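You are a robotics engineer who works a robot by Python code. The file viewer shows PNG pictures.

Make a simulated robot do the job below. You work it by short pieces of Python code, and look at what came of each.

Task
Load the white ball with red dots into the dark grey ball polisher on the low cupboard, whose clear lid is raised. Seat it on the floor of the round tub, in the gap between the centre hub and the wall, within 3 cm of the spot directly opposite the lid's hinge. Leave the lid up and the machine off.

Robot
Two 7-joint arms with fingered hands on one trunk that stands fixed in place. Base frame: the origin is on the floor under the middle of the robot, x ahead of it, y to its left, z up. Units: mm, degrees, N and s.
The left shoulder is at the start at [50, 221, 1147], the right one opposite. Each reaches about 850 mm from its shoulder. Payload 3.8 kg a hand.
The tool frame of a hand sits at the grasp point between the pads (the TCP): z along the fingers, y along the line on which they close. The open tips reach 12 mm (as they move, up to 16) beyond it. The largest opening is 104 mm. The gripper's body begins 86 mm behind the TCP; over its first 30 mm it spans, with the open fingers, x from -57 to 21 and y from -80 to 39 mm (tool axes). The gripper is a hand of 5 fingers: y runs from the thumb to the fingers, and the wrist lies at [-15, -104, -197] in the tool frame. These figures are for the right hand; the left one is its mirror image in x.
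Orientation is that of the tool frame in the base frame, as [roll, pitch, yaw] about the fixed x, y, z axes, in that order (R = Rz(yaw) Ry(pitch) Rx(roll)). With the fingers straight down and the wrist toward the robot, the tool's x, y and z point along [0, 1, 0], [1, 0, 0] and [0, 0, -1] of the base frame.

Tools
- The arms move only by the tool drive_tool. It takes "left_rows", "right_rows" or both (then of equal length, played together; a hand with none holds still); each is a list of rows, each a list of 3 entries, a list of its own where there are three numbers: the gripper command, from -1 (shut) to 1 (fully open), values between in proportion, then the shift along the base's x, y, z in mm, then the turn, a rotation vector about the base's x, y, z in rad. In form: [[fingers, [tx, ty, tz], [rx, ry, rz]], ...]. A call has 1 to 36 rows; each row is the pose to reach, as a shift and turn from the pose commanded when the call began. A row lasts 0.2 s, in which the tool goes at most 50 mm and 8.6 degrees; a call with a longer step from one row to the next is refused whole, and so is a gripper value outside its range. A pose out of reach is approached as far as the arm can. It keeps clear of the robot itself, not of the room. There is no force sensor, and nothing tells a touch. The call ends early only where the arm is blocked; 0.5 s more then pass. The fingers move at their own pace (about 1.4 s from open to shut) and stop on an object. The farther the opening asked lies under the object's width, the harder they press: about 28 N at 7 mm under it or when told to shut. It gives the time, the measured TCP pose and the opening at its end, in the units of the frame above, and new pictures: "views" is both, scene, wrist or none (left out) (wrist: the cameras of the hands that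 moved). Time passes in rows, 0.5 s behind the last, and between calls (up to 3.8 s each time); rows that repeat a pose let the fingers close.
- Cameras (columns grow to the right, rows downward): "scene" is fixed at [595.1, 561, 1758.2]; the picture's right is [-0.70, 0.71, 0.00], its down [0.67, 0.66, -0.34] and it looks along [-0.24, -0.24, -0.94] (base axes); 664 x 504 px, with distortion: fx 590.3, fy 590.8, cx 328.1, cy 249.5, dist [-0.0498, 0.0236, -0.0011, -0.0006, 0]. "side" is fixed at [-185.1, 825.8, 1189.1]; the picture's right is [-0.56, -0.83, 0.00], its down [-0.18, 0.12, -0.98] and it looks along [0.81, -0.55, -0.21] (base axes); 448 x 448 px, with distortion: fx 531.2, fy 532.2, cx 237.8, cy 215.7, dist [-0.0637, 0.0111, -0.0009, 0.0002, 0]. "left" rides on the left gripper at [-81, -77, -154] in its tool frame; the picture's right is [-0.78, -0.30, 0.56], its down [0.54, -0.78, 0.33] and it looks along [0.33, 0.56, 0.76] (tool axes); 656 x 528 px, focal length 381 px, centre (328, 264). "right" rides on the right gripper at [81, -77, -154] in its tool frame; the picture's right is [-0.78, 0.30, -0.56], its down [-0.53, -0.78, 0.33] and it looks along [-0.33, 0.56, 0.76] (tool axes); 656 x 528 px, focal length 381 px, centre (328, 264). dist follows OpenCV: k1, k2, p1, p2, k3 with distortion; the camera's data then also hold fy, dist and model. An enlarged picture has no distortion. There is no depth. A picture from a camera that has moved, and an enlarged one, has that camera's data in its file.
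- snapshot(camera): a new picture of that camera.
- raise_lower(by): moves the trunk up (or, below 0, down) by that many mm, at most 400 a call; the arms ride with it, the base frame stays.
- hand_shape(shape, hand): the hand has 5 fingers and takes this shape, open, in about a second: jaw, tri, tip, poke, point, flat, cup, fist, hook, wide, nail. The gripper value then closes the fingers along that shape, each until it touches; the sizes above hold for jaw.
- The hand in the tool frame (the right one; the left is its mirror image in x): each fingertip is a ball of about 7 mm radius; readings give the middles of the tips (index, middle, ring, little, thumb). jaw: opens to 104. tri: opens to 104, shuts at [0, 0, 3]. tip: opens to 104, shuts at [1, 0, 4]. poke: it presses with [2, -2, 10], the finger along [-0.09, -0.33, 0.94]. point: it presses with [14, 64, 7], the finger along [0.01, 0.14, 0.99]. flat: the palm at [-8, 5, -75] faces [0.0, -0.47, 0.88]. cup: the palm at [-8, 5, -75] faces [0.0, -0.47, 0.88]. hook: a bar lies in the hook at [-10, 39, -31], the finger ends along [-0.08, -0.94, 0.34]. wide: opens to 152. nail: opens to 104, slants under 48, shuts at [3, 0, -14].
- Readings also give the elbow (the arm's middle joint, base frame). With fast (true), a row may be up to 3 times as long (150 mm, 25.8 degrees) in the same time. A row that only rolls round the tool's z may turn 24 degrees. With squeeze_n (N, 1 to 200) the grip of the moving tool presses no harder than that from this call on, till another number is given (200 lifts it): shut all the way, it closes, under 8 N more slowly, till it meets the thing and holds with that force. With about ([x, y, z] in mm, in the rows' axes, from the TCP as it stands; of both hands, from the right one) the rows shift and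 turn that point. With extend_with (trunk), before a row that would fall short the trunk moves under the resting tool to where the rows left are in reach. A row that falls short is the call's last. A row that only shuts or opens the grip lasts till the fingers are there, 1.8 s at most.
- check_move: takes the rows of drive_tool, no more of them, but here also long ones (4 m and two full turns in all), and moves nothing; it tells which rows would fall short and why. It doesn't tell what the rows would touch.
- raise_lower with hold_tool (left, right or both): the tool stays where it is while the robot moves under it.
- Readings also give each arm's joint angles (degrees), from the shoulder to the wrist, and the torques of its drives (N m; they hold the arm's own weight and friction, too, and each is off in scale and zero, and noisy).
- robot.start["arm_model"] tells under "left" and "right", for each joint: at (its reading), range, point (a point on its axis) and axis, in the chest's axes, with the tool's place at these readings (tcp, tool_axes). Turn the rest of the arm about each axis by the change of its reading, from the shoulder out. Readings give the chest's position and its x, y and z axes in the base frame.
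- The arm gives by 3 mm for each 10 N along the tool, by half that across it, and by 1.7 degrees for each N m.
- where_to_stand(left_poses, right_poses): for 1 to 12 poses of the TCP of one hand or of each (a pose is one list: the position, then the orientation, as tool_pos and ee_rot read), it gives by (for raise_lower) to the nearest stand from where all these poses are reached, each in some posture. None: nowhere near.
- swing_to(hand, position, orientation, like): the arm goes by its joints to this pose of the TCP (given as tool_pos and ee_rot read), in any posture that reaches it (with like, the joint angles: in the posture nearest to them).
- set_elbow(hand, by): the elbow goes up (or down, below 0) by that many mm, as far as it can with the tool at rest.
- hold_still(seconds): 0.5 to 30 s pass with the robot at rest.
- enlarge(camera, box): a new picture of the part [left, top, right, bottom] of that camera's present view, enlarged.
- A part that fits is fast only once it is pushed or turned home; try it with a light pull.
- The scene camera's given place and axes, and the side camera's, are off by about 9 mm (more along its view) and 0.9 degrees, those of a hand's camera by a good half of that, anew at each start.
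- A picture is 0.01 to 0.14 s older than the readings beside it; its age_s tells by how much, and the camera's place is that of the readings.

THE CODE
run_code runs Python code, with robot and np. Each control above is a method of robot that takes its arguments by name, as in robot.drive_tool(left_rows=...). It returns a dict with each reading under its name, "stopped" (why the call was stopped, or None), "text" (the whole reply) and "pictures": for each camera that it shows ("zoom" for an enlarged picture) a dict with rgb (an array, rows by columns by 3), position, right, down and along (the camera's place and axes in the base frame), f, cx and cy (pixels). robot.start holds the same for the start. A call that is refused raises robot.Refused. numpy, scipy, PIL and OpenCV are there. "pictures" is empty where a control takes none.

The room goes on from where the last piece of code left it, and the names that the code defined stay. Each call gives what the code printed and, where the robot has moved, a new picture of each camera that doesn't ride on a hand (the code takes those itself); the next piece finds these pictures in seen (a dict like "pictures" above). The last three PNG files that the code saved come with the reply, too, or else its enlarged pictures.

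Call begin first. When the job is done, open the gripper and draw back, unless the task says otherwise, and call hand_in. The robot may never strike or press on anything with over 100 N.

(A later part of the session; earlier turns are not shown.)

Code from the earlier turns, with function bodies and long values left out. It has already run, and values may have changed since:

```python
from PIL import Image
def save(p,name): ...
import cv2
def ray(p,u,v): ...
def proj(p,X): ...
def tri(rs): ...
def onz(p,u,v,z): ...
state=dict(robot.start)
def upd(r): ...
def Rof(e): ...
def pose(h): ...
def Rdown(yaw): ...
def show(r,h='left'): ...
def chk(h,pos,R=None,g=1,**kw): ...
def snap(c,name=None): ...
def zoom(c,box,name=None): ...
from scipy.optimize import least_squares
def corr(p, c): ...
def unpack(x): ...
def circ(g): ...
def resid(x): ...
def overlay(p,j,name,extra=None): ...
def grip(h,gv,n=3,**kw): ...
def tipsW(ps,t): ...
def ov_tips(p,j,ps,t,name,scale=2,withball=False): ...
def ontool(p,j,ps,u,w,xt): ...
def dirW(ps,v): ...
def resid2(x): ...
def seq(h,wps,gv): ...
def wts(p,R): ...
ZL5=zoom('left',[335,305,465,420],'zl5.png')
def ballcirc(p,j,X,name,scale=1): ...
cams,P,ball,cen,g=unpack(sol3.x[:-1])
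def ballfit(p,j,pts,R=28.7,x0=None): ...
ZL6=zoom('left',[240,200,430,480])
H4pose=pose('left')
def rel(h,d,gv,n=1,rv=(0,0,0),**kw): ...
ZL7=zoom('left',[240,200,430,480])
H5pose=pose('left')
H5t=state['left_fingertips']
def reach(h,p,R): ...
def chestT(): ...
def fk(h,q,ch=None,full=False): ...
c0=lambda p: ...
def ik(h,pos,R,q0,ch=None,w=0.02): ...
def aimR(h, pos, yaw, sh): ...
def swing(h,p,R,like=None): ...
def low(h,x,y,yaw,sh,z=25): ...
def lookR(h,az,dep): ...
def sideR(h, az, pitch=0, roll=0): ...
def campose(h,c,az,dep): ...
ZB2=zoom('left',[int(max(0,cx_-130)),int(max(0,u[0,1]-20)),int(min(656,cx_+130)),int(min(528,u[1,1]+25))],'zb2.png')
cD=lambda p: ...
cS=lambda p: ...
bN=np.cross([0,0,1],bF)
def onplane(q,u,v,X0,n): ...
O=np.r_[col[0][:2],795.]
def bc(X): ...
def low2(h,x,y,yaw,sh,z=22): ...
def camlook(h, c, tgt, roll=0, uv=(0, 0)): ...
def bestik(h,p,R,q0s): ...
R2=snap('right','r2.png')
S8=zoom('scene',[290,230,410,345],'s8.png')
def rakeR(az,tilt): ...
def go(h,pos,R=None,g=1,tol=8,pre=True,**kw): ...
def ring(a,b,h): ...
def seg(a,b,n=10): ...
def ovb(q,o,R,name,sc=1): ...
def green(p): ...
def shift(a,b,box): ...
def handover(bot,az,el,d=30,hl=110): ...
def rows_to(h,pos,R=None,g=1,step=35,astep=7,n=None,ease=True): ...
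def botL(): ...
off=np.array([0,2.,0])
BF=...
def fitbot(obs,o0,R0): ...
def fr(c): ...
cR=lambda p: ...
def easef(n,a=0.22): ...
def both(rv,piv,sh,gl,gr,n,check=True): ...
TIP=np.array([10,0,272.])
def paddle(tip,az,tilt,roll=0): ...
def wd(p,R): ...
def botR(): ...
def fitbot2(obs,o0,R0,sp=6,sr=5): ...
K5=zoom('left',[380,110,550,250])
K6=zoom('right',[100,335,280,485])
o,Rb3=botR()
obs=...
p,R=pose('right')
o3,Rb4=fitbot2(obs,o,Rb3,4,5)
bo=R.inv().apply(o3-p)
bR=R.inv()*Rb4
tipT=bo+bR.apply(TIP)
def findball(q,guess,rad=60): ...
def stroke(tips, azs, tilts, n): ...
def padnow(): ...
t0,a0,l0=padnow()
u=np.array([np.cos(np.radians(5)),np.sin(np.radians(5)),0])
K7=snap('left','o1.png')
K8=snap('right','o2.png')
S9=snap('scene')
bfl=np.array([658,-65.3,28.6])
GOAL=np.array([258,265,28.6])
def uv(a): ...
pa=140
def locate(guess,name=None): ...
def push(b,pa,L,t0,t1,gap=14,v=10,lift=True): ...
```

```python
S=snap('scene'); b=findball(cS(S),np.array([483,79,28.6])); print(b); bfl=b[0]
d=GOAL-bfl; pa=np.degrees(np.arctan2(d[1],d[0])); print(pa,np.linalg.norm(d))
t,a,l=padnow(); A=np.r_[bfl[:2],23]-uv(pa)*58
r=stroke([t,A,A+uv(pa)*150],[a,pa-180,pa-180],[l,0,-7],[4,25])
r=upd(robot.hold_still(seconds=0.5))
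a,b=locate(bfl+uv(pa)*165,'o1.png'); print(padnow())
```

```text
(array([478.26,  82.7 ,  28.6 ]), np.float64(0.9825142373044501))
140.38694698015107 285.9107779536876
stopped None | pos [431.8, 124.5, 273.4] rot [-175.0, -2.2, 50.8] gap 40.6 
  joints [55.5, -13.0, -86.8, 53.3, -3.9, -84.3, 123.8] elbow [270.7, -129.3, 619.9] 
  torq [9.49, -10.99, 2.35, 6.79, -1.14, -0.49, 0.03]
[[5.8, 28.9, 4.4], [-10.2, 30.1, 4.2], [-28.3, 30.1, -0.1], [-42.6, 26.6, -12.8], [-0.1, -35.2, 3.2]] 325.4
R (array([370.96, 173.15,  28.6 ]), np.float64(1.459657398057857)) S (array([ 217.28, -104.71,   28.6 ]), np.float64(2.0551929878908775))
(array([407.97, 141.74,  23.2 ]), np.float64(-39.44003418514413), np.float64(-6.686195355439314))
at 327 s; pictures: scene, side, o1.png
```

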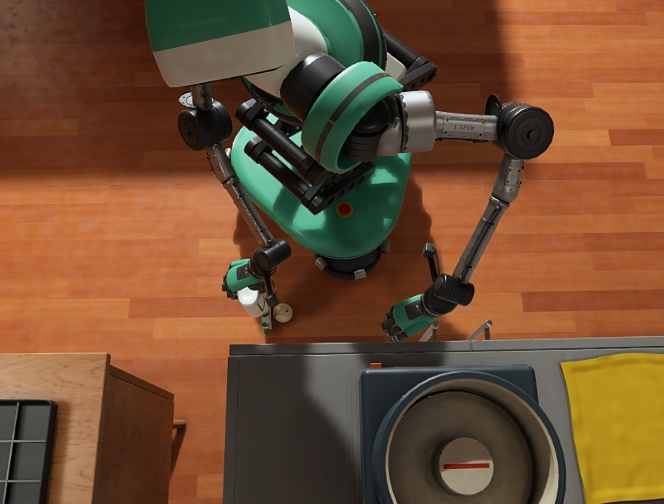

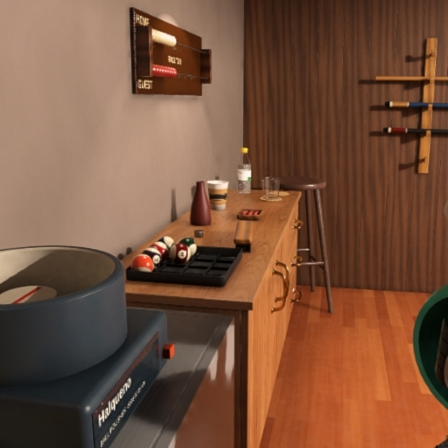

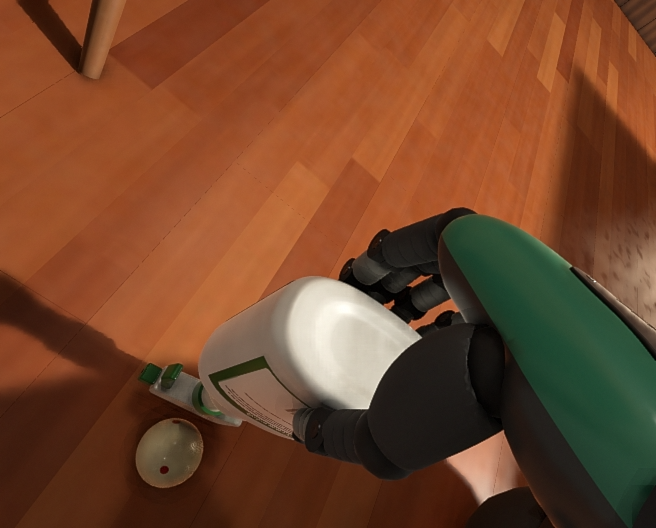

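```python
print('rollers',tri([ray(cR(R2),85,204),ray(cS(S8),205,145)]),tri([ray(cR(R2),38,140),ray(cS(S8),375,195)]))
GOAL=np.array([254,270,28.6])
K=snap('right'); bfl=findball(cR(K),a[0])[0]; d=GOAL-bfl; pa=np.degrees(np.arctan2(d[1],d[0])); print(bfl,pa,np.linalg.norm(d))
t,a_,l=padnow(); A=np.r_[bfl[:2],23]-uv(pa)*47
r=stroke([t,A,A+uv(pa)*112],[a_,pa-180,pa-180],[l,l,-17],[1,20])
r=upd(robot.hold_still(seconds=1))
a,b=locate(bfl+uv(pa)*112,'o1.png'); print(padnow())
```

```text
rollers (array([211.33, 178.26, 151.29]), [0.1, 0.1]) (array([156.01, 280.35, 148.2 ]), [1.9, 1.9])
[370.8  173.35  28.6 ] 140.39346264447917 151.60192961604739
stopped None | pos [378.3, 167.8, 265.8] rot [-164.6, -2.1, 50.4] gap 40.7 
  joints [51.3, -16.4, -84.0, 51.6, -0.7, -80.1, 122.5] elbow [250.1, -113.2, 615.3] 
  torq [7.81, -12.01, 2.14, 7.59, -0.75, -0.12, 0.15]
[[5.8, 30.0, 3.4], [-11.1, 30.6, 4.4], [-28.3, 30.1, -0.1], [-42.2, 26.8, -11.5], [-0.4, -35.4, 3.1]] 333.9
R (array([290.1 , 247.81,  28.6 ]), np.float64(1.2758452430989489)) S (array([195.81, -49.99,  28.6 ]), np.float64(1.4323362627311904))
(array([320.11, 213.53,  24.99]), np.float64(-39.56370370673074), np.float64(-17.079155133386184))
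at 336 s; pictures: scene, side, o1.png
```

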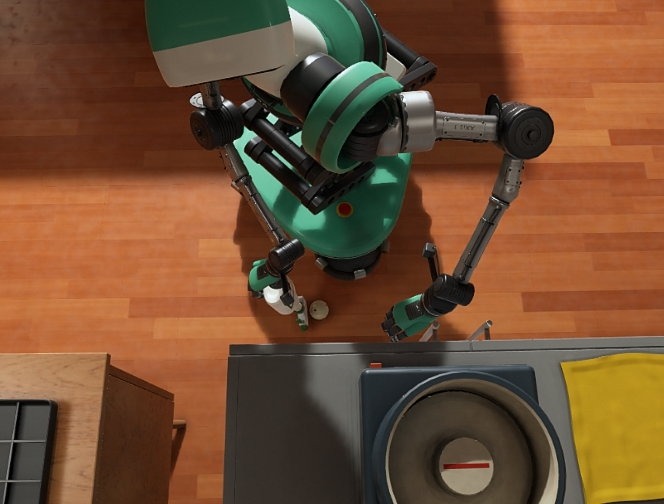

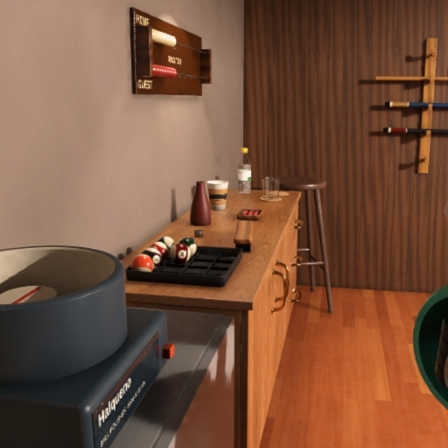

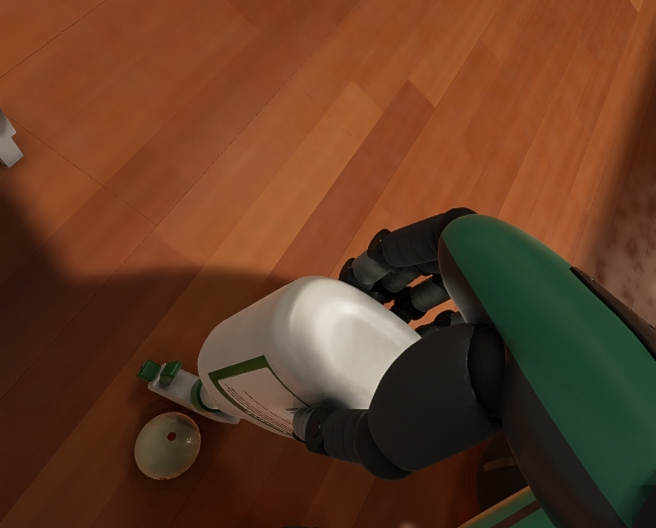

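```python
K=snap('right'); bfl=onz(cR(K),167,446,28.6); print(bfl)
pa=144; t,a_,l=padnow()
r=stroke([t,t+uv(pa)*38],[a_,pa-180],[l,-19],[10])
r=upd(robot.hold_still(seconds=1))
t,a_,l=padnow()
r=stroke([t,t-uv(pa)*25+[0,0,10]],[a_,a_],[l,l],[3])
r=go('right',*paddle([470,0,130],-10,0),g=-1,step=28,astep=5)
S10=zoom('scene',[290,250,400,345],'o1.png'); b=findball(cS(S10),np.array([258,267,28.6])); print(b)
Z=snap('right','o2.png')
```

```text
[287.5  242.53  28.6 ]
stopped None | pos [357.4, 190.2, 261.5] rot [-162.9, -1.8, 54.1] gap 41.2 
  joints [52.5, -19.9, -89.5, 47.0, 4.2, -77.2, 122.7] elbow [254.1, -94.3, 624.3] 
  torq [6.82, -12.88, 2.27, 7.81, -0.56, 0.12, 0.1]
[[5.8, 30.0, 3.4], [-11.1, 30.6, 4.4], [-27.3, 29.3, 1.0], [-42.2, 26.8, -11.5], [0.5, -35.3, 3.2]] 341.0
stopped None | pos [376.5, 174.8, 272.4] rot [-162.9, -1.9, 53.9] gap 41.2 
  joints [54.2, -15.5, -87.6, 53.6, 5.1, -79.5, 120.7] elbow [263.0, -116.1, 619.8] 
  torq [7.81, -12.92, 2.34, 7.56, -0.61, 0.15, 0.12]
[[5.8, 30.0, 3.4], [-9.8, 31.2, 3.6], [-27.3, 29.3, 1.0], [-43.1, 26.3, -12.3], [0.5, -35.3, 3.2]] 343.7
stopped None | pos [472.1, -0.1, 381.5] rot [178.8, -2.6, 80.5] gap 41.2 
  joints [70.8, 25.9, -94.7, 106.3, 0.1, -84.2, 103.3] elbow [327.8, -322.7, 654.6] 
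  torq [11.27, -2.97, 6.97, 6.51, -1.54, -0.05, 0.12]
(array([260.03, 275.47,  28.6 ]), np.float64(0.9402803229173752))
at 348 s; pictures: scene, side, o1.png, o2.png
```

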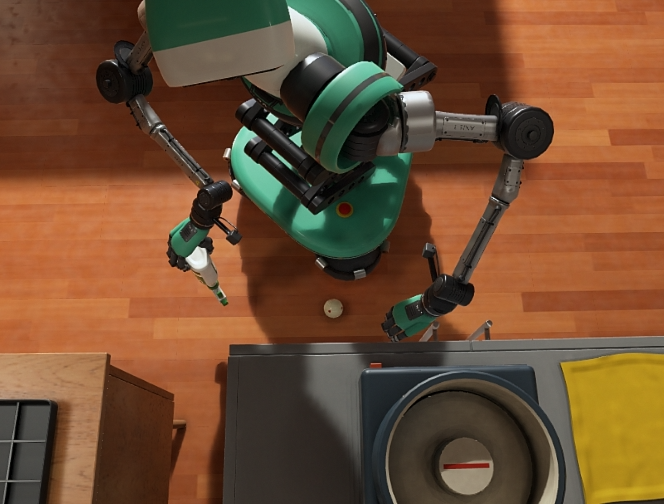

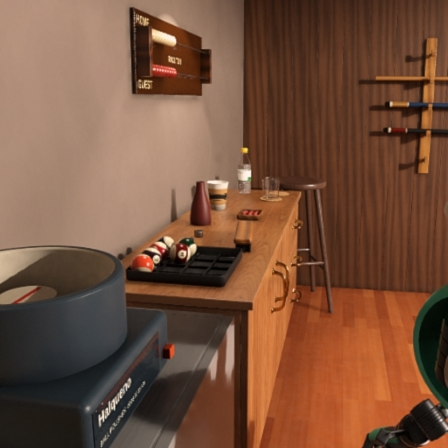

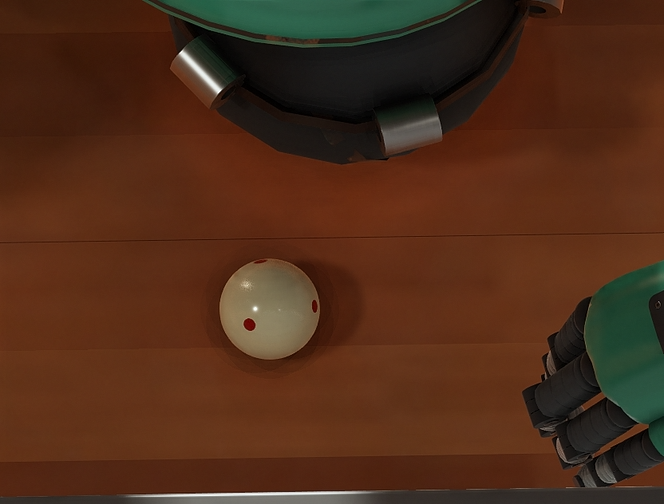

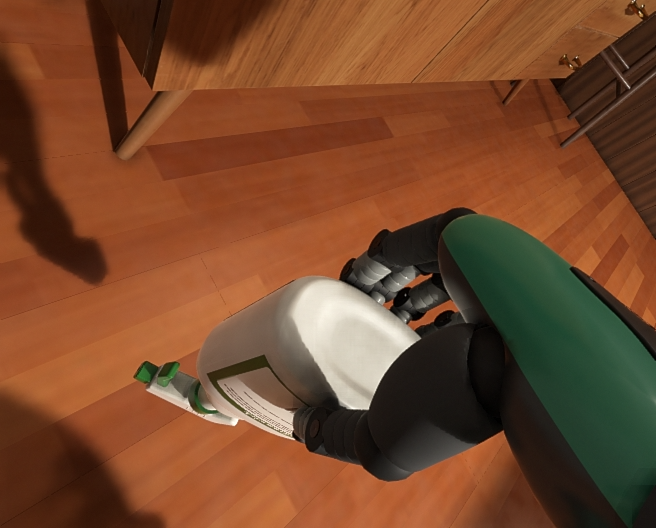

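```python
bfl=np.array([260,274,28.6]); shL=fk('left',state['left_joint angles'],full=True)[2][1]
Rf=aimR('left',bfl+[0,0,4],75,shL); print(Rf.as_euler('xyz',degrees=True),Rf.as_matrix())
r=go('left',[320,340,280],Rof([-162,0,110]),g=0.55)
r=go('left',bfl+[10,0,100],Rf,g=0.55)
F1=snap('left','o1.png'); print(findball(c0(F1),bfl),r['left_shape'],r['left_fingertips'])
```

```text
[-157.79    2.03  162.84] [[-0.95  0.29 -0.08]
 [ 0.29  0.88 -0.37]
 [-0.04 -0.38 -0.93]]
stopped None | pos [319.6, 340.5, 278.0] rot [-162.1, 0.1, 109.8] gap 79.6 
  joints [-11.4, 13.3, 12.1, 109.0, 14.2, -50.7, 15.0] elbow [-14.7, 292.7, 638.1] 
  torq [-1.57, 3.61, 3.12, 6.8, -0.28, 0.64, 0.05]
stopped None | pos [270.9, 272.1, 129.3] rot [-157.8, 2.0, 162.7] gap 79.6 
  joints [0.6, 4.5, 1.0, 75.0, -14.7, -39.7, 85.6] elbow [32.0, 241.4, 605.3] 
  torq [-1.33, 1.39, 1.3, 4.59, -0.31, 0.1, -0.03]
(array([259.54, 271.58,  28.6 ]), np.float64(0.9687125349533475)) jaw [[-5.5, 47.1, 3.8], [10.2, 46.9, 3.9], [27.2, 47.3, 0.2], [43.4, 48.9, -14.9], [0.1, -47.5, 2.3]]
at 355 s; pictures: scene, side, o1.png
```

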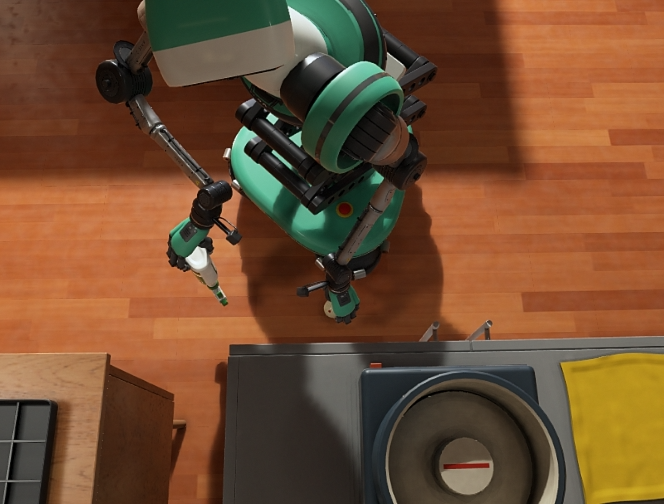

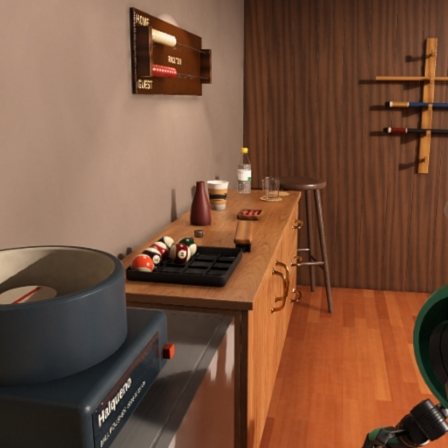

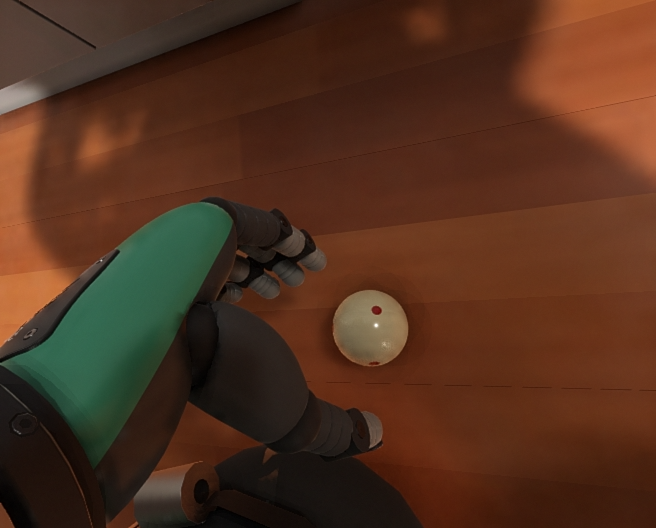

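```python
from scipy.ndimage import map_coordinates, gaussian_filter
def ballpts(q,X,R=28.6,n=72):
    v=X-q['position']; D=np.linalg.norm(v); v=v/D; a=np.cross(v,[0.3,0.2,1]); a/=np.linalg.norm(a); b=np.cross(v,a); t=np.linspace(0,2*np.pi,n,endpoint=False)
    return proj(q,X-v*R*R/D+R*np.sqrt(1-R*R/D/D)*(np.outer(np.cos(t),a)+np.outer(np.sin(t),b)))
def ballsil(q,X,name=None,win=(22,8,4),draw=True):
    im=q['rgb'].astype(float)+6; ch=[gaussian_filter(np.log(im[...,i]),0.8) for i in range(3)]
    F=[ch[1]-ch[0],ch[2]-ch[0],0.5*ch[1]]
    for w in win:
        P_=ballpts(q,X); c=P_.mean(0); pts=[]; st=[]
        for p in P_:
            d=(p-c)/np.linalg.norm(p-c); s=np.arange(-w,w+.01,.25); xy=p+np.outer(s,d)
            gm=sum(np.gradient(map_coordinates(f,[xy[:,1],xy[:,0]],order=1,mode='nearest'))**2 for f in F)
            k=np.argmax(gm); pts.append(xy[k]); st.append(np.sqrt(gm[k]))
        pts=np.array(pts); rs=[ray(q,*p) for p in pts]; Ds=np.array([d for o,d in rs]); o=rs[0][0]
        f=lambda Y: np.linalg.norm(np.cross(Y-o,Ds),axis=1)-28.6
        best=None; rng=np.random.default_rng(0)
        for it in range(300):
            I=rng.choice(len(pts),3,replace=False)
            try: nrm=np.linalg.solve(Ds[I],np.ones(3))
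            except: continue
            ca=1/np.linalg.norm(nrm)
            if ca>=1: continue
            Y=o+nrm*ca*28.6/np.sqrt(1-ca*ca)
            if np.linalg.norm(Y-X)>25: continue
            sc=np.sum(np.abs(f(Y))<0.15)
            if best is None or sc>best[0]: best=(sc,Y)
        inl=np.abs(f(best[1]))<0.25
        X=least_squares(lambda Y:f(Y)[inl],best[1]).x
    if name:
        out=q['rgb'].copy()
        out=np.clip(255*(out/255.)**0.7,0,255).astype(np.uint8)
        for p,i in zip(pts,inl): cv2.circle(out,(int(round(p[0])),int(round(p[1]))),2,(0,255,0) if i else (255,0,0),-1)
        Image.fromarray(out).save(name)
    return X,int(inl.sum())
def intool(X,h='left'): p,R=pose(h); return R.inv().apply(X-p)
def seeball(guess,name='o1.png',box=None):
    if box is None:
        q=c0(snap('left')); u,v=proj(q,guess)[0]; box=[int(u-130),int(v-120),int(u+130),int(v+120)]
    Z=zoom('left',box); X,n=ballsil(c0(Z),guess,name); print('ball',X,'inl',n,'tool',intool(X)); return X,Z
X,_=seeball(np.array([259.5,271.6,28.6]),'o1.png')
BT=np.array([4.5,0,3.0])
pg=X-Rf.apply(BT); print(pg)
r=go('left',pg+[0,0,45],Rf,g=0.55,step=20)
X,_=seeball(X,'o2.png')
```

```text
ball [258.09 271.68  26.57] inl 67 tool [15.68 34.74 96.26]
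[262.63 271.47  29.5 ]
stopped None | pos [262.2, 272.6, 73.2] rot [-157.7, 2.0, 162.7] gap 79.6 
  joints [11.3, 9.4, -9.8, 52.8, -18.5, -29.9, 101.5] elbow [86.7, 264.3, 586.3] 
  torq [-0.34, 2.13, 1.11, 3.62, -0.34, -0.02, -0.06]
ball [256.11 269.86  27.04] inl 72 tool [ 6.61 13.34 44.2 ]
at 356 s; pictures: scene, side, o1.png, o2.png
```

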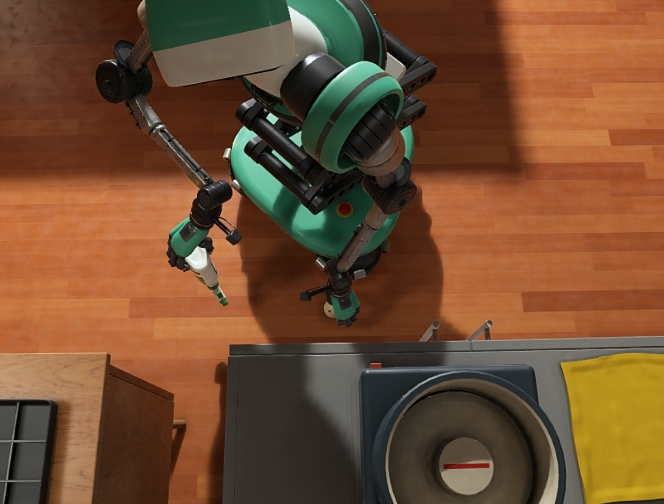

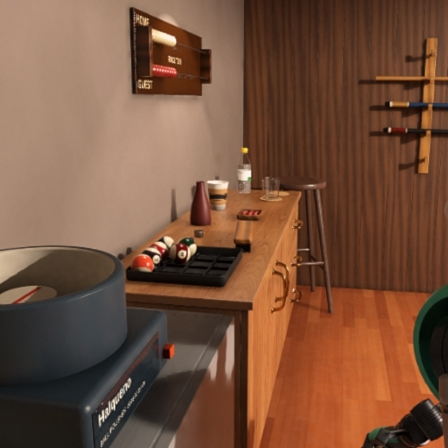

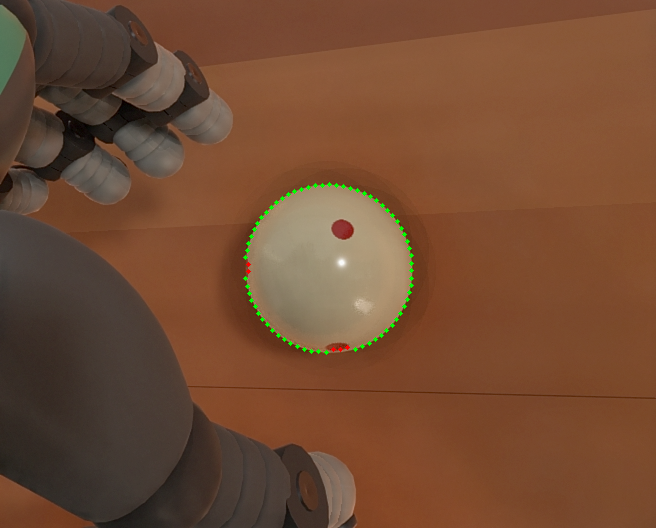

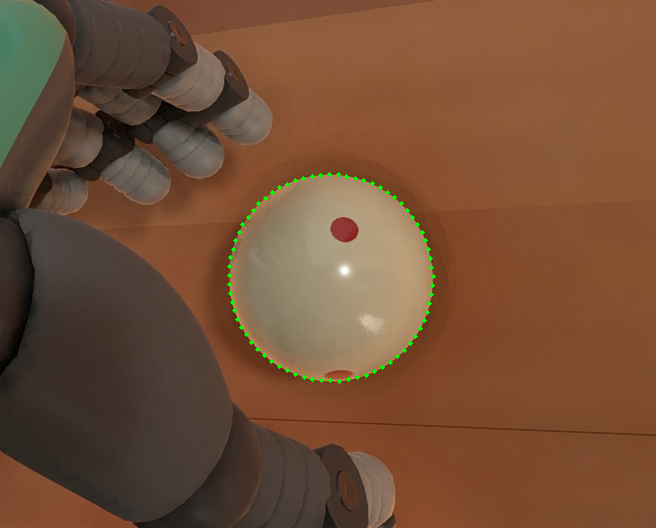

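```python
Xo,n=ballsil(c0(ZL7),ball[:3]+[2,2,0],'o1.png'); print(Xo,n,H5pose[1].inv().apply(Xo-H5pose[0]),H5t)
Xo6,n=ballsil(c0(ZL6),ball[:3]+[3,1,1]); print(Xo6,n,H4pose[1].inv().apply(Xo6-H4pose[0]))
Xo5,n=ballsil(c0(ZL5),ball[:3]); print(Xo5,n)
ZT=zoom('left',[225,200,405,470]); ov_tips(ZT,0,pose('left'),state['left_fingertips'],'o2.png',2)
ov_tips(ZL7,0,H5pose,H5t,'o3.png',1)
```

```text
[586.13 398.18 827.37] 51 [ 1.41 -0.72  2.73] [[-8.4, 44.5, 4.4], [9.2, 44.9, 3.6], [24.9, -7.1, -55.0], [36.8, -8.6, -61.7], [0.0, -46.3, 2.8]]
[587.23 396.51 826.59] 52 [ 1.73  1.1  -0.9 ]
[584.54 395.93 824.36] 68
at 356 s; pictures: o1.png, o2.png, o3.png
```

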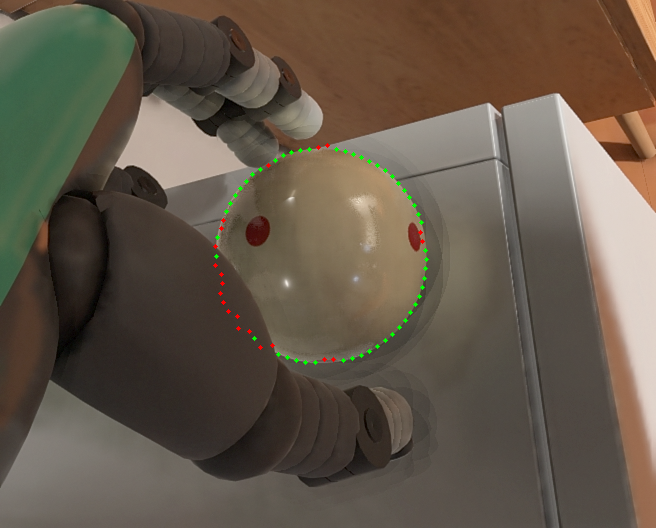

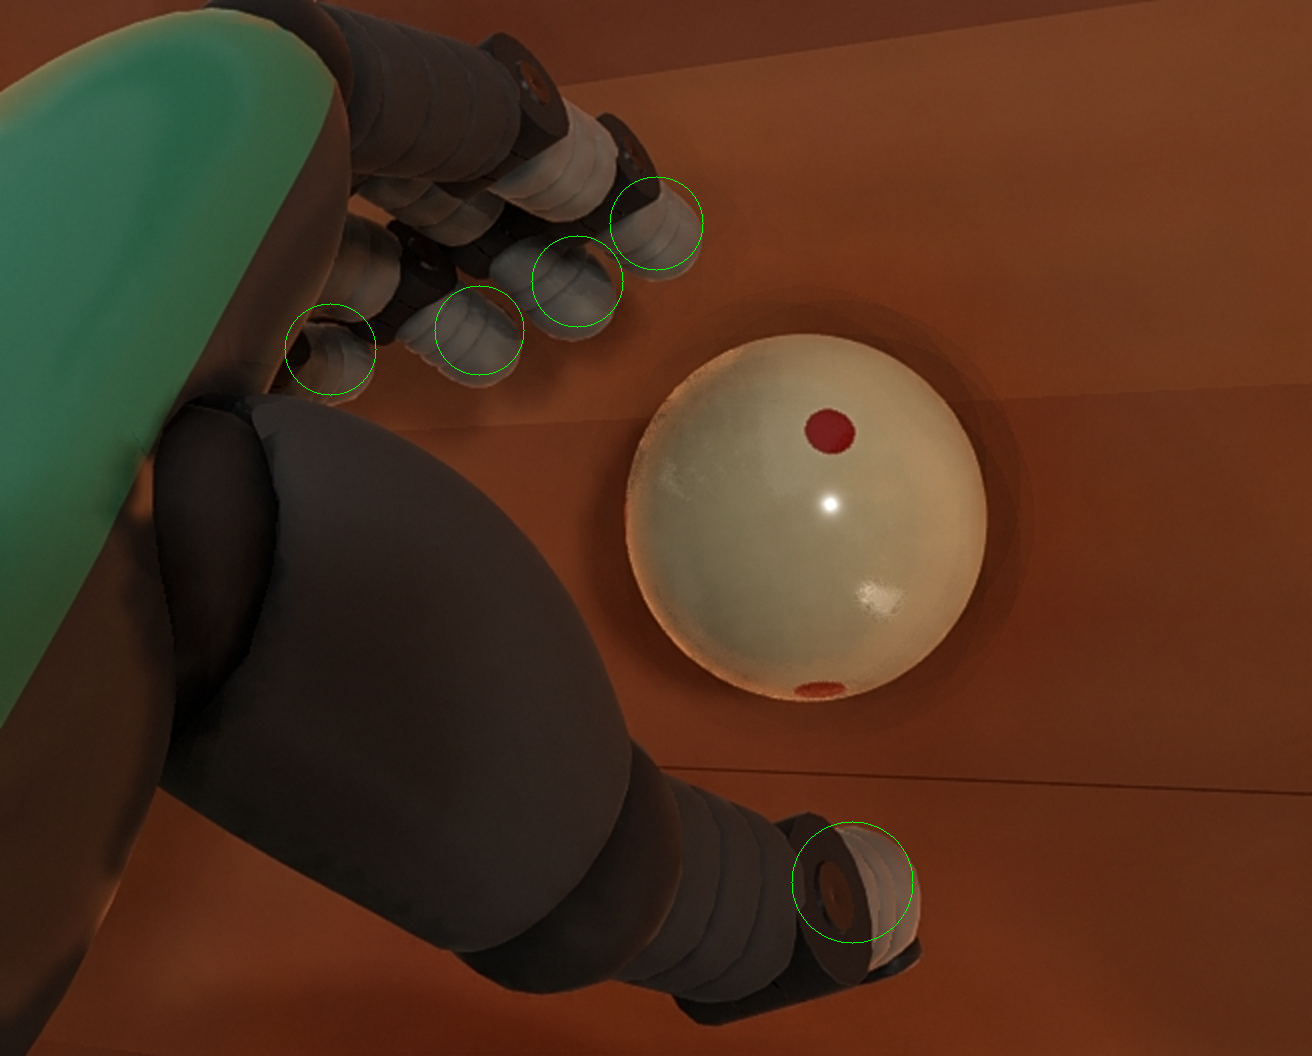

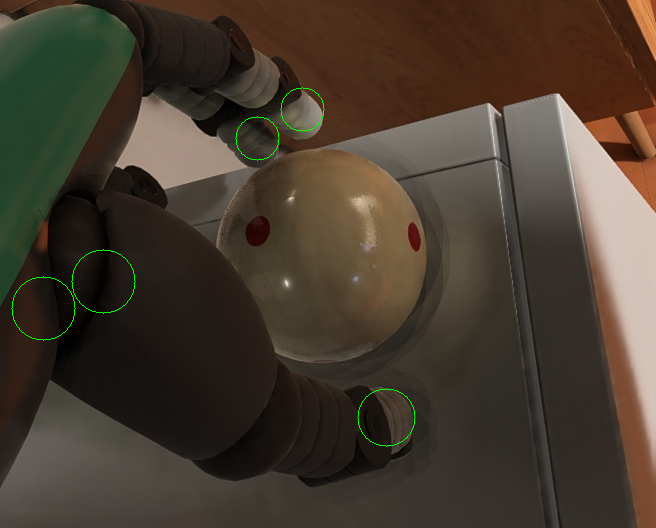

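```python
BT=np.array([5,-0.5,3.0])
pg=X-Rf.apply(BT); print(pg)
r=go('left',pg+[0,0,18],Rf,g=0.5,step=12)
X,_=seeball(X,'o1.png')
pg=X-Rf.apply(BT); print(pg)
print(robot.check_move(left_rows=seq('left',[(pg+[0,0,8],Rf),(pg,Rf),(pg-[0,0,5],Rf)],0.5))['text'][:200])
print(tipsW(pose('left'),state['left_fingertips']))
```

```text
[261.27 269.94  29.81]
stopped None | pos [260.4, 270.6, 48.6] rot [-157.7, 2.0, 163.2] gap 77.4 
  joints [18.4, 6.5, -8.4, 38.3, -25.7, -23.3, 106.7] elbow [116.8, 249.2, 579.6] 
  torq [0.7, 1.92, 0.86, 2.6, -0.42, -0.05, 0.06]
ball [255.89 272.56  28.21] inl 66 tool [ 5.6   8.2  18.48]
[261.04 272.64  30.98]
left hand would fall short: row 3 (row 3: the arm is stretched; short by 5.0 mm and 0.0 degrees; no clear posture reaches the last pose from here; with extend_with the robot looks for a place from whi
[[278.87 307.76  27.62]
 [262.1  313.1   27.11]
 [247.78 320.4   30.36]
 [234.92 330.1   41.83]
 [246.05 227.99  63.64]]
at 357 s; pictures: scene, side, o1.png
```

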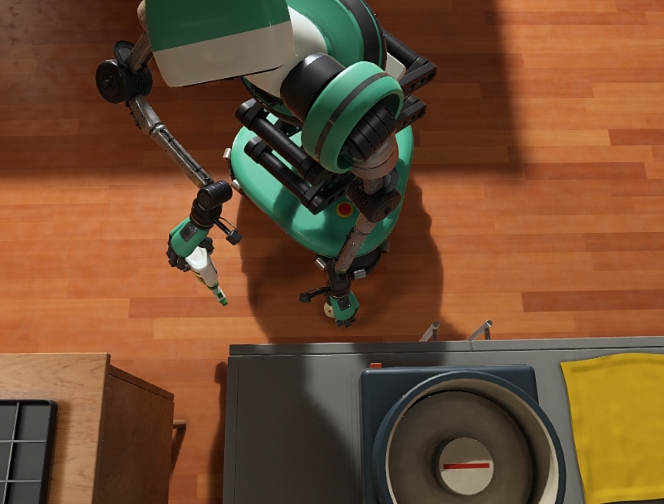

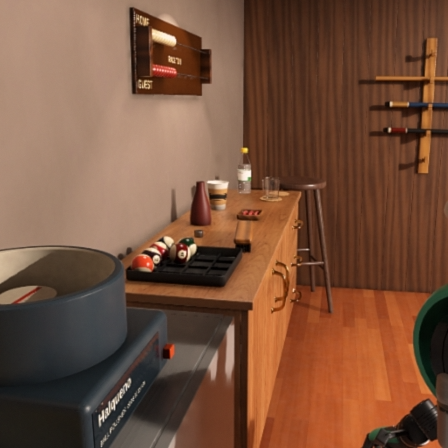

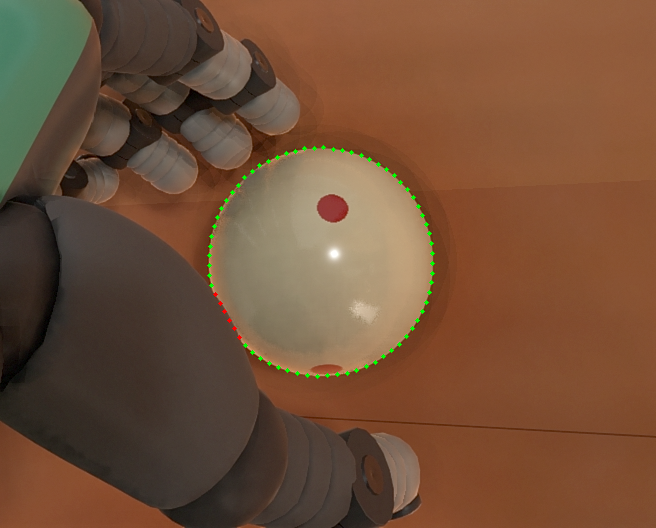

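```python
r=go('left',pg+[0,0,3.5],Rf,g=0.5,step=5)
X,_=seeball(X,'o1.png',box=[225,205,435,455]); print(tipsW(pose('left'),state['left_fingertips']))
```

```text
stopped None | pos [262.1, 272.0, 35.4] rot [-157.7, 1.9, 162.7] gap 77.4 
  joints [26.0, 5.1, -7.4, 23.3, -36.3, -16.6, 115.7] elbow [160.0, 242.3, 577.9] 
  torq [2.09, 1.18, 0.77, 1.3, -0.25, 0.01, 0.04]
ball [257.15 273.28  26.25] inl 60 tool [5.41 3.17 8.4 ]
[[280.85 309.01  14.41]
 [264.13 314.49  13.93]
 [249.88 321.92  17.21]
 [237.13 331.72  28.7 ]
 [247.4  229.51  50.44]]
at 358 s; pictures: scene, side, o1.png
```

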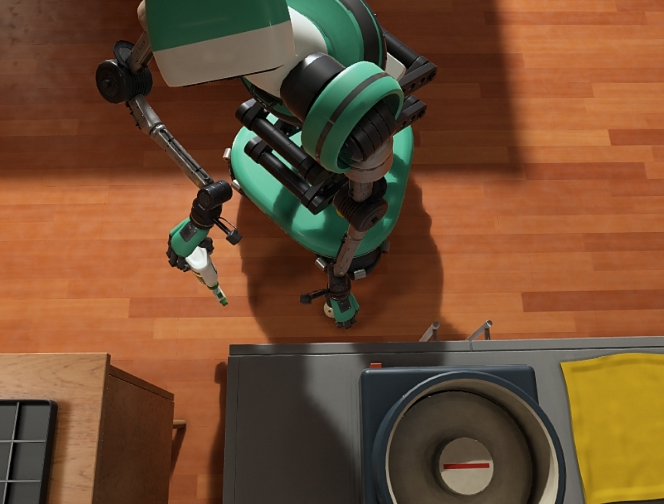

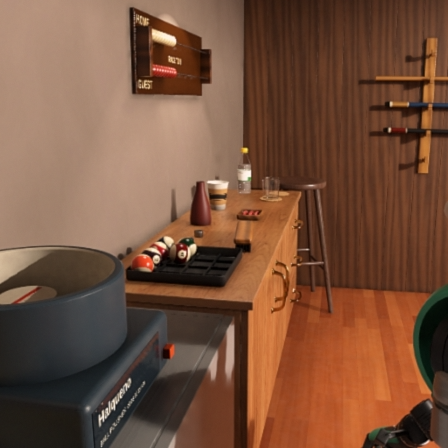

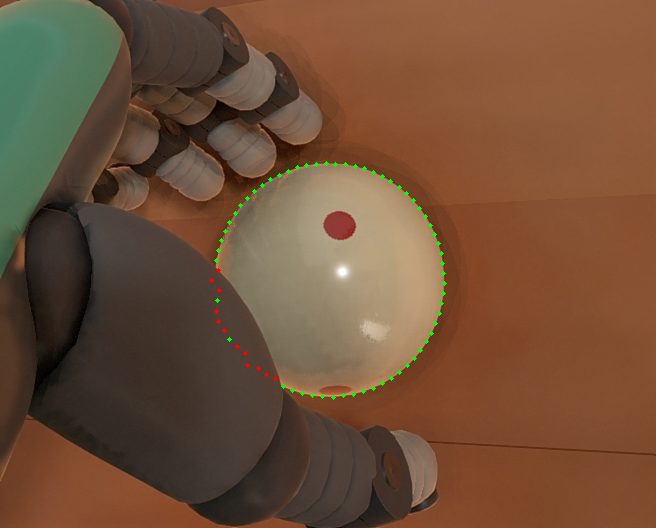

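```python
yh=Rf.apply([0,1,0]); yh[2]=0; yh/=np.linalg.norm(yh)
r=rel('left',yh*1.0+[0,0,-3.0],0.5,n=2)
X,_=seeball(X,'o1.png',box=[225,205,435,455]); print(tipsW(pose('left'),state['left_fingertips']))
```

```text
stopped None | pos [262.1, 272.4, 31.9] rot [-157.7, 1.9, 162.7] gap 77.4 
  joints [29.6, 4.7, -7.7, 16.6, -43.5, -14.2, 123.2] elbow [175.9, 240.0, 577.2] 
  torq [2.04, 1.48, 0.82, 1.43, -0.07, -0.18, -0.03]
ball [255.82 272.02  25.92] inl 59 tool [6.08 0.13 6.19]
[[280.85 309.41  10.91]
 [264.13 314.89  10.43]
 [249.88 322.32  13.71]
 [237.13 332.12  25.2 ]
 [247.4  229.91  46.94]]
at 359 s; pictures: scene, side, o1.png
```

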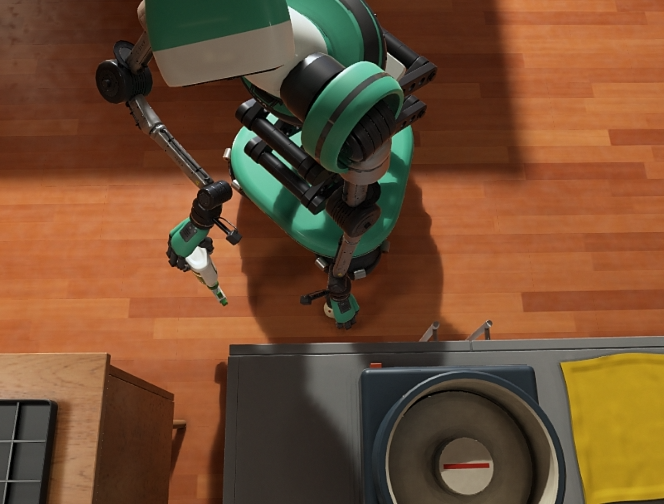

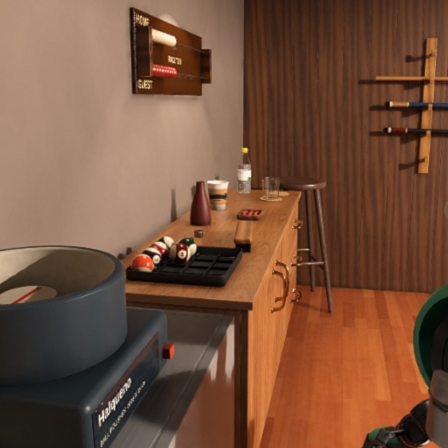

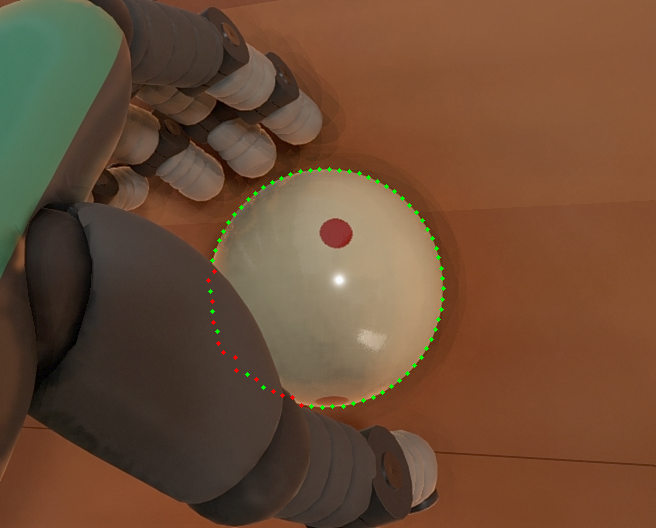

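```python
BX=[225,205,435,455]
for gv in (0.32,0.22,0.15):
    grip('left',gv,n=1,squeeze_n=4)
    X,_=seeball(X,'o1.png',box=BX)
```

```text
grip 0.32 gap 67.8 [[-5.9, 42.2, 4.4], [10.6, 42.1, 4.3], [27.0, 42.4, 0.2], [42.5, 43.9, -13.5], [0.0, -41.2, 3.3]] None
ball [256.38 272.09  26.21] inl 57 tool [5.34 0.19 5.57]
grip 0.22 gap 62.5 [[-5.7, 38.2, 4.2], [10.4, 39.1, 3.8], [27.0, 39.5, 0.5], [43.1, 42.2, -11.8], [0.8, -39.0, 2.4]] None
ball [256.36 272.01  26.38] inl 53 tool [5.33 0.05 5.44]
grip 0.15 gap 58.8 [[-5.6, 37.4, 4.1], [10.6, 37.1, 3.5], [26.9, 38.3, -0.4], [42.0, 40.7, -11.9], [-0.4, -37.0, 2.2]] None
ball [256.68 273.2   26.39] inl 51 tool [5.38 1.18 4.96]
at 361 s; pictures: scene, side, o1.png
```

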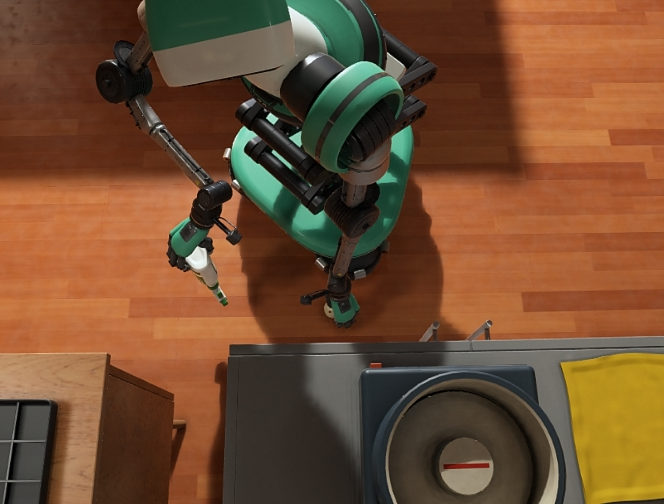

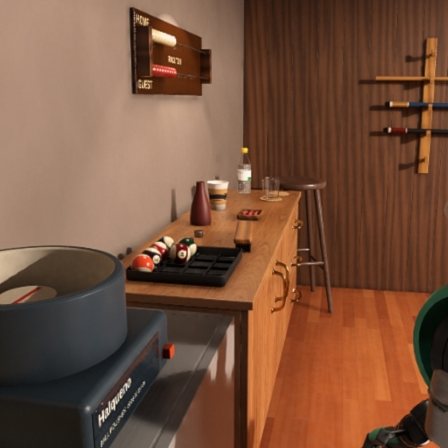

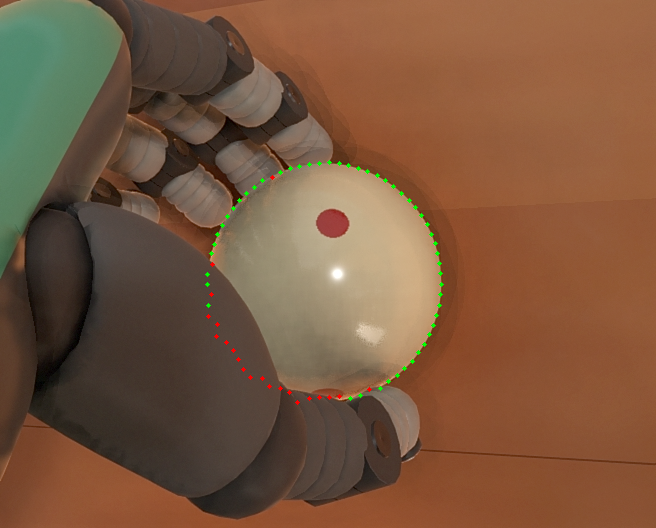

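```python
for gv in (0.08,-0.02):
    grip('left',gv,n=2,squeeze_n=4)
    X,_=seeball(X,'o1.png',box=BX)
```

```text
grip 0.08 gap 55.8 [[-5.6, 34.4, 4.3], [11.4, 35.3, 4.0], [26.5, 35.7, -0.3], [42.0, 36.7, -12.2], [0.1, -36.2, 2.8]] None
ball [253.44 273.92  26.31] inl 47 tool [8.69 0.92 5.05]
grip -0.02 gap 46.6 [[-5.1, 29.7, 3.4], [10.9, 31.7, 4.5], [27.2, 30.4, -0.2], [43.2, 30.0, -11.7], [0.0, -29.6, 3.4]] None
ball [248.77 272.54  12.44] inl 27 tool [13.17  3.63 18.79]
at 364 s; pictures: scene, side, o1.png
```

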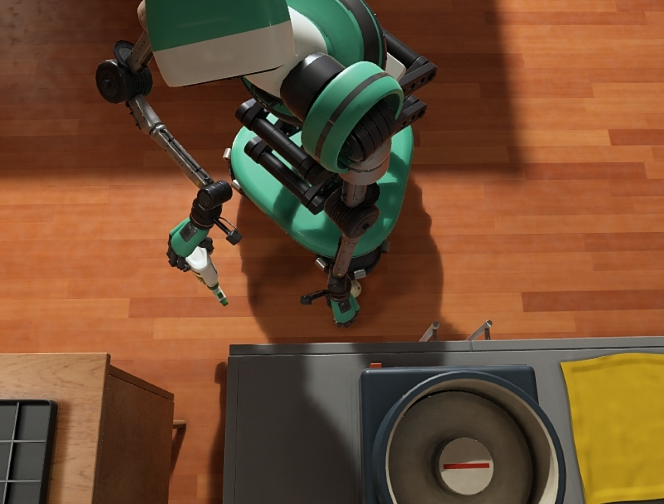

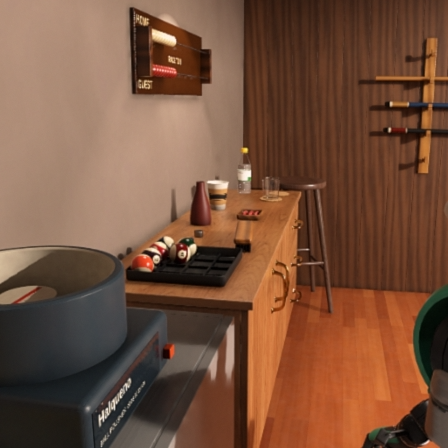

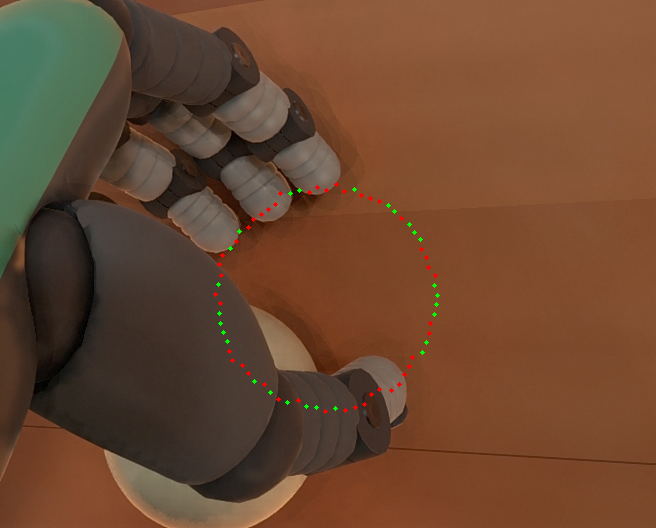

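```python
r=upd(robot.hold_still(seconds=2))
G1=snap('left','o1.png'); G2=zoom('scene',[300,240,410,340],'o2.png'); print(r['left_fingertips'])
```

```text
[[-6.2, 32.1, 4.2], [10.9, 31.7, 4.5], [26.8, 33.6, -0.4], [42.9, 35.5, -11.8], [-0.4, -33.3, 2.9]]
at 366 s; pictures: scene, side, o1.png, o2.png
```

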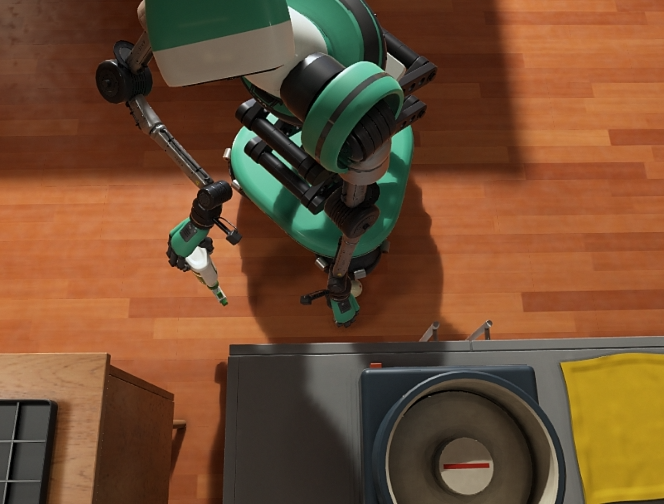

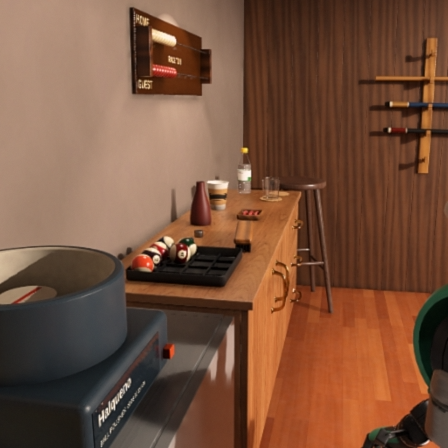

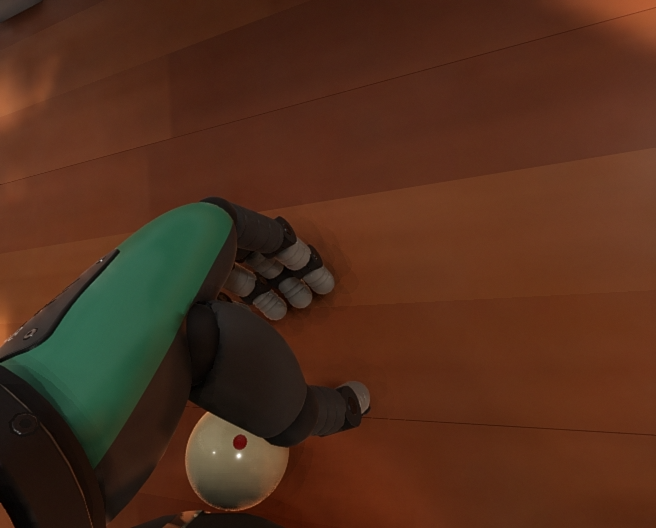

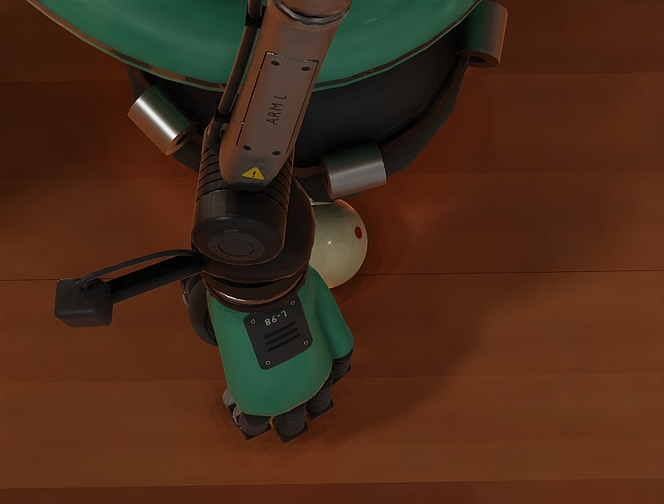

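```python
r=rel('left',[3,3,25],0.3,n=5)
r=go('left',[290,320,150],Rf,g=0.3,step=25)
G3=snap('left','o1.png'); G4=zoom('scene',[300,230,410,330],'o2.png'); G5=snap('right','o3.png')
print(findball(c0(G3),np.array([190,268,28.6])),findball(cS(G4),np.array([190,268,28.6])),r['right_fingertips'])
```

```text
stopped None | pos [265.8, 276.3, 56.3] rot [-157.9, 1.8, 162.6] gap 66.7 
  joints [16.4, 7.5, -7.6, 42.9, -21.8, -25.2, 101.8] elbow [109.3, 253.6, 582.0] 
  torq [0.64, 1.78, 0.73, 2.61, -0.23, 0.03, -0.01]
stopped None | pos [288.2, 319.8, 149.9] rot [-157.9, 1.8, 162.6] gap 66.9 
  joints [0.8, 20.4, -8.5, 79.3, -2.7, -43.9, 93.0] elbow [40.7, 319.3, 616.0] 
  torq [-0.53, 5.08, 2.35, 5.04, -0.37, 0.14, -0.04]
(array([170.99, 276.22,  28.6 ]), np.float64(1.2829027566095423)) (array([ 53.9 , 247.41,  28.6 ]), np.float64(2.3322096528252994)) [[5.7, 30.3, 4.2], [-11.1, 31.4, 3.9], [-28.2, 30.2, -0.1], [-42.1, 27.0, -11.4], [1.0, -34.5, 3.3]]
at 369 s; pictures: scene, side, o1.png, o2.png, o3.png
```

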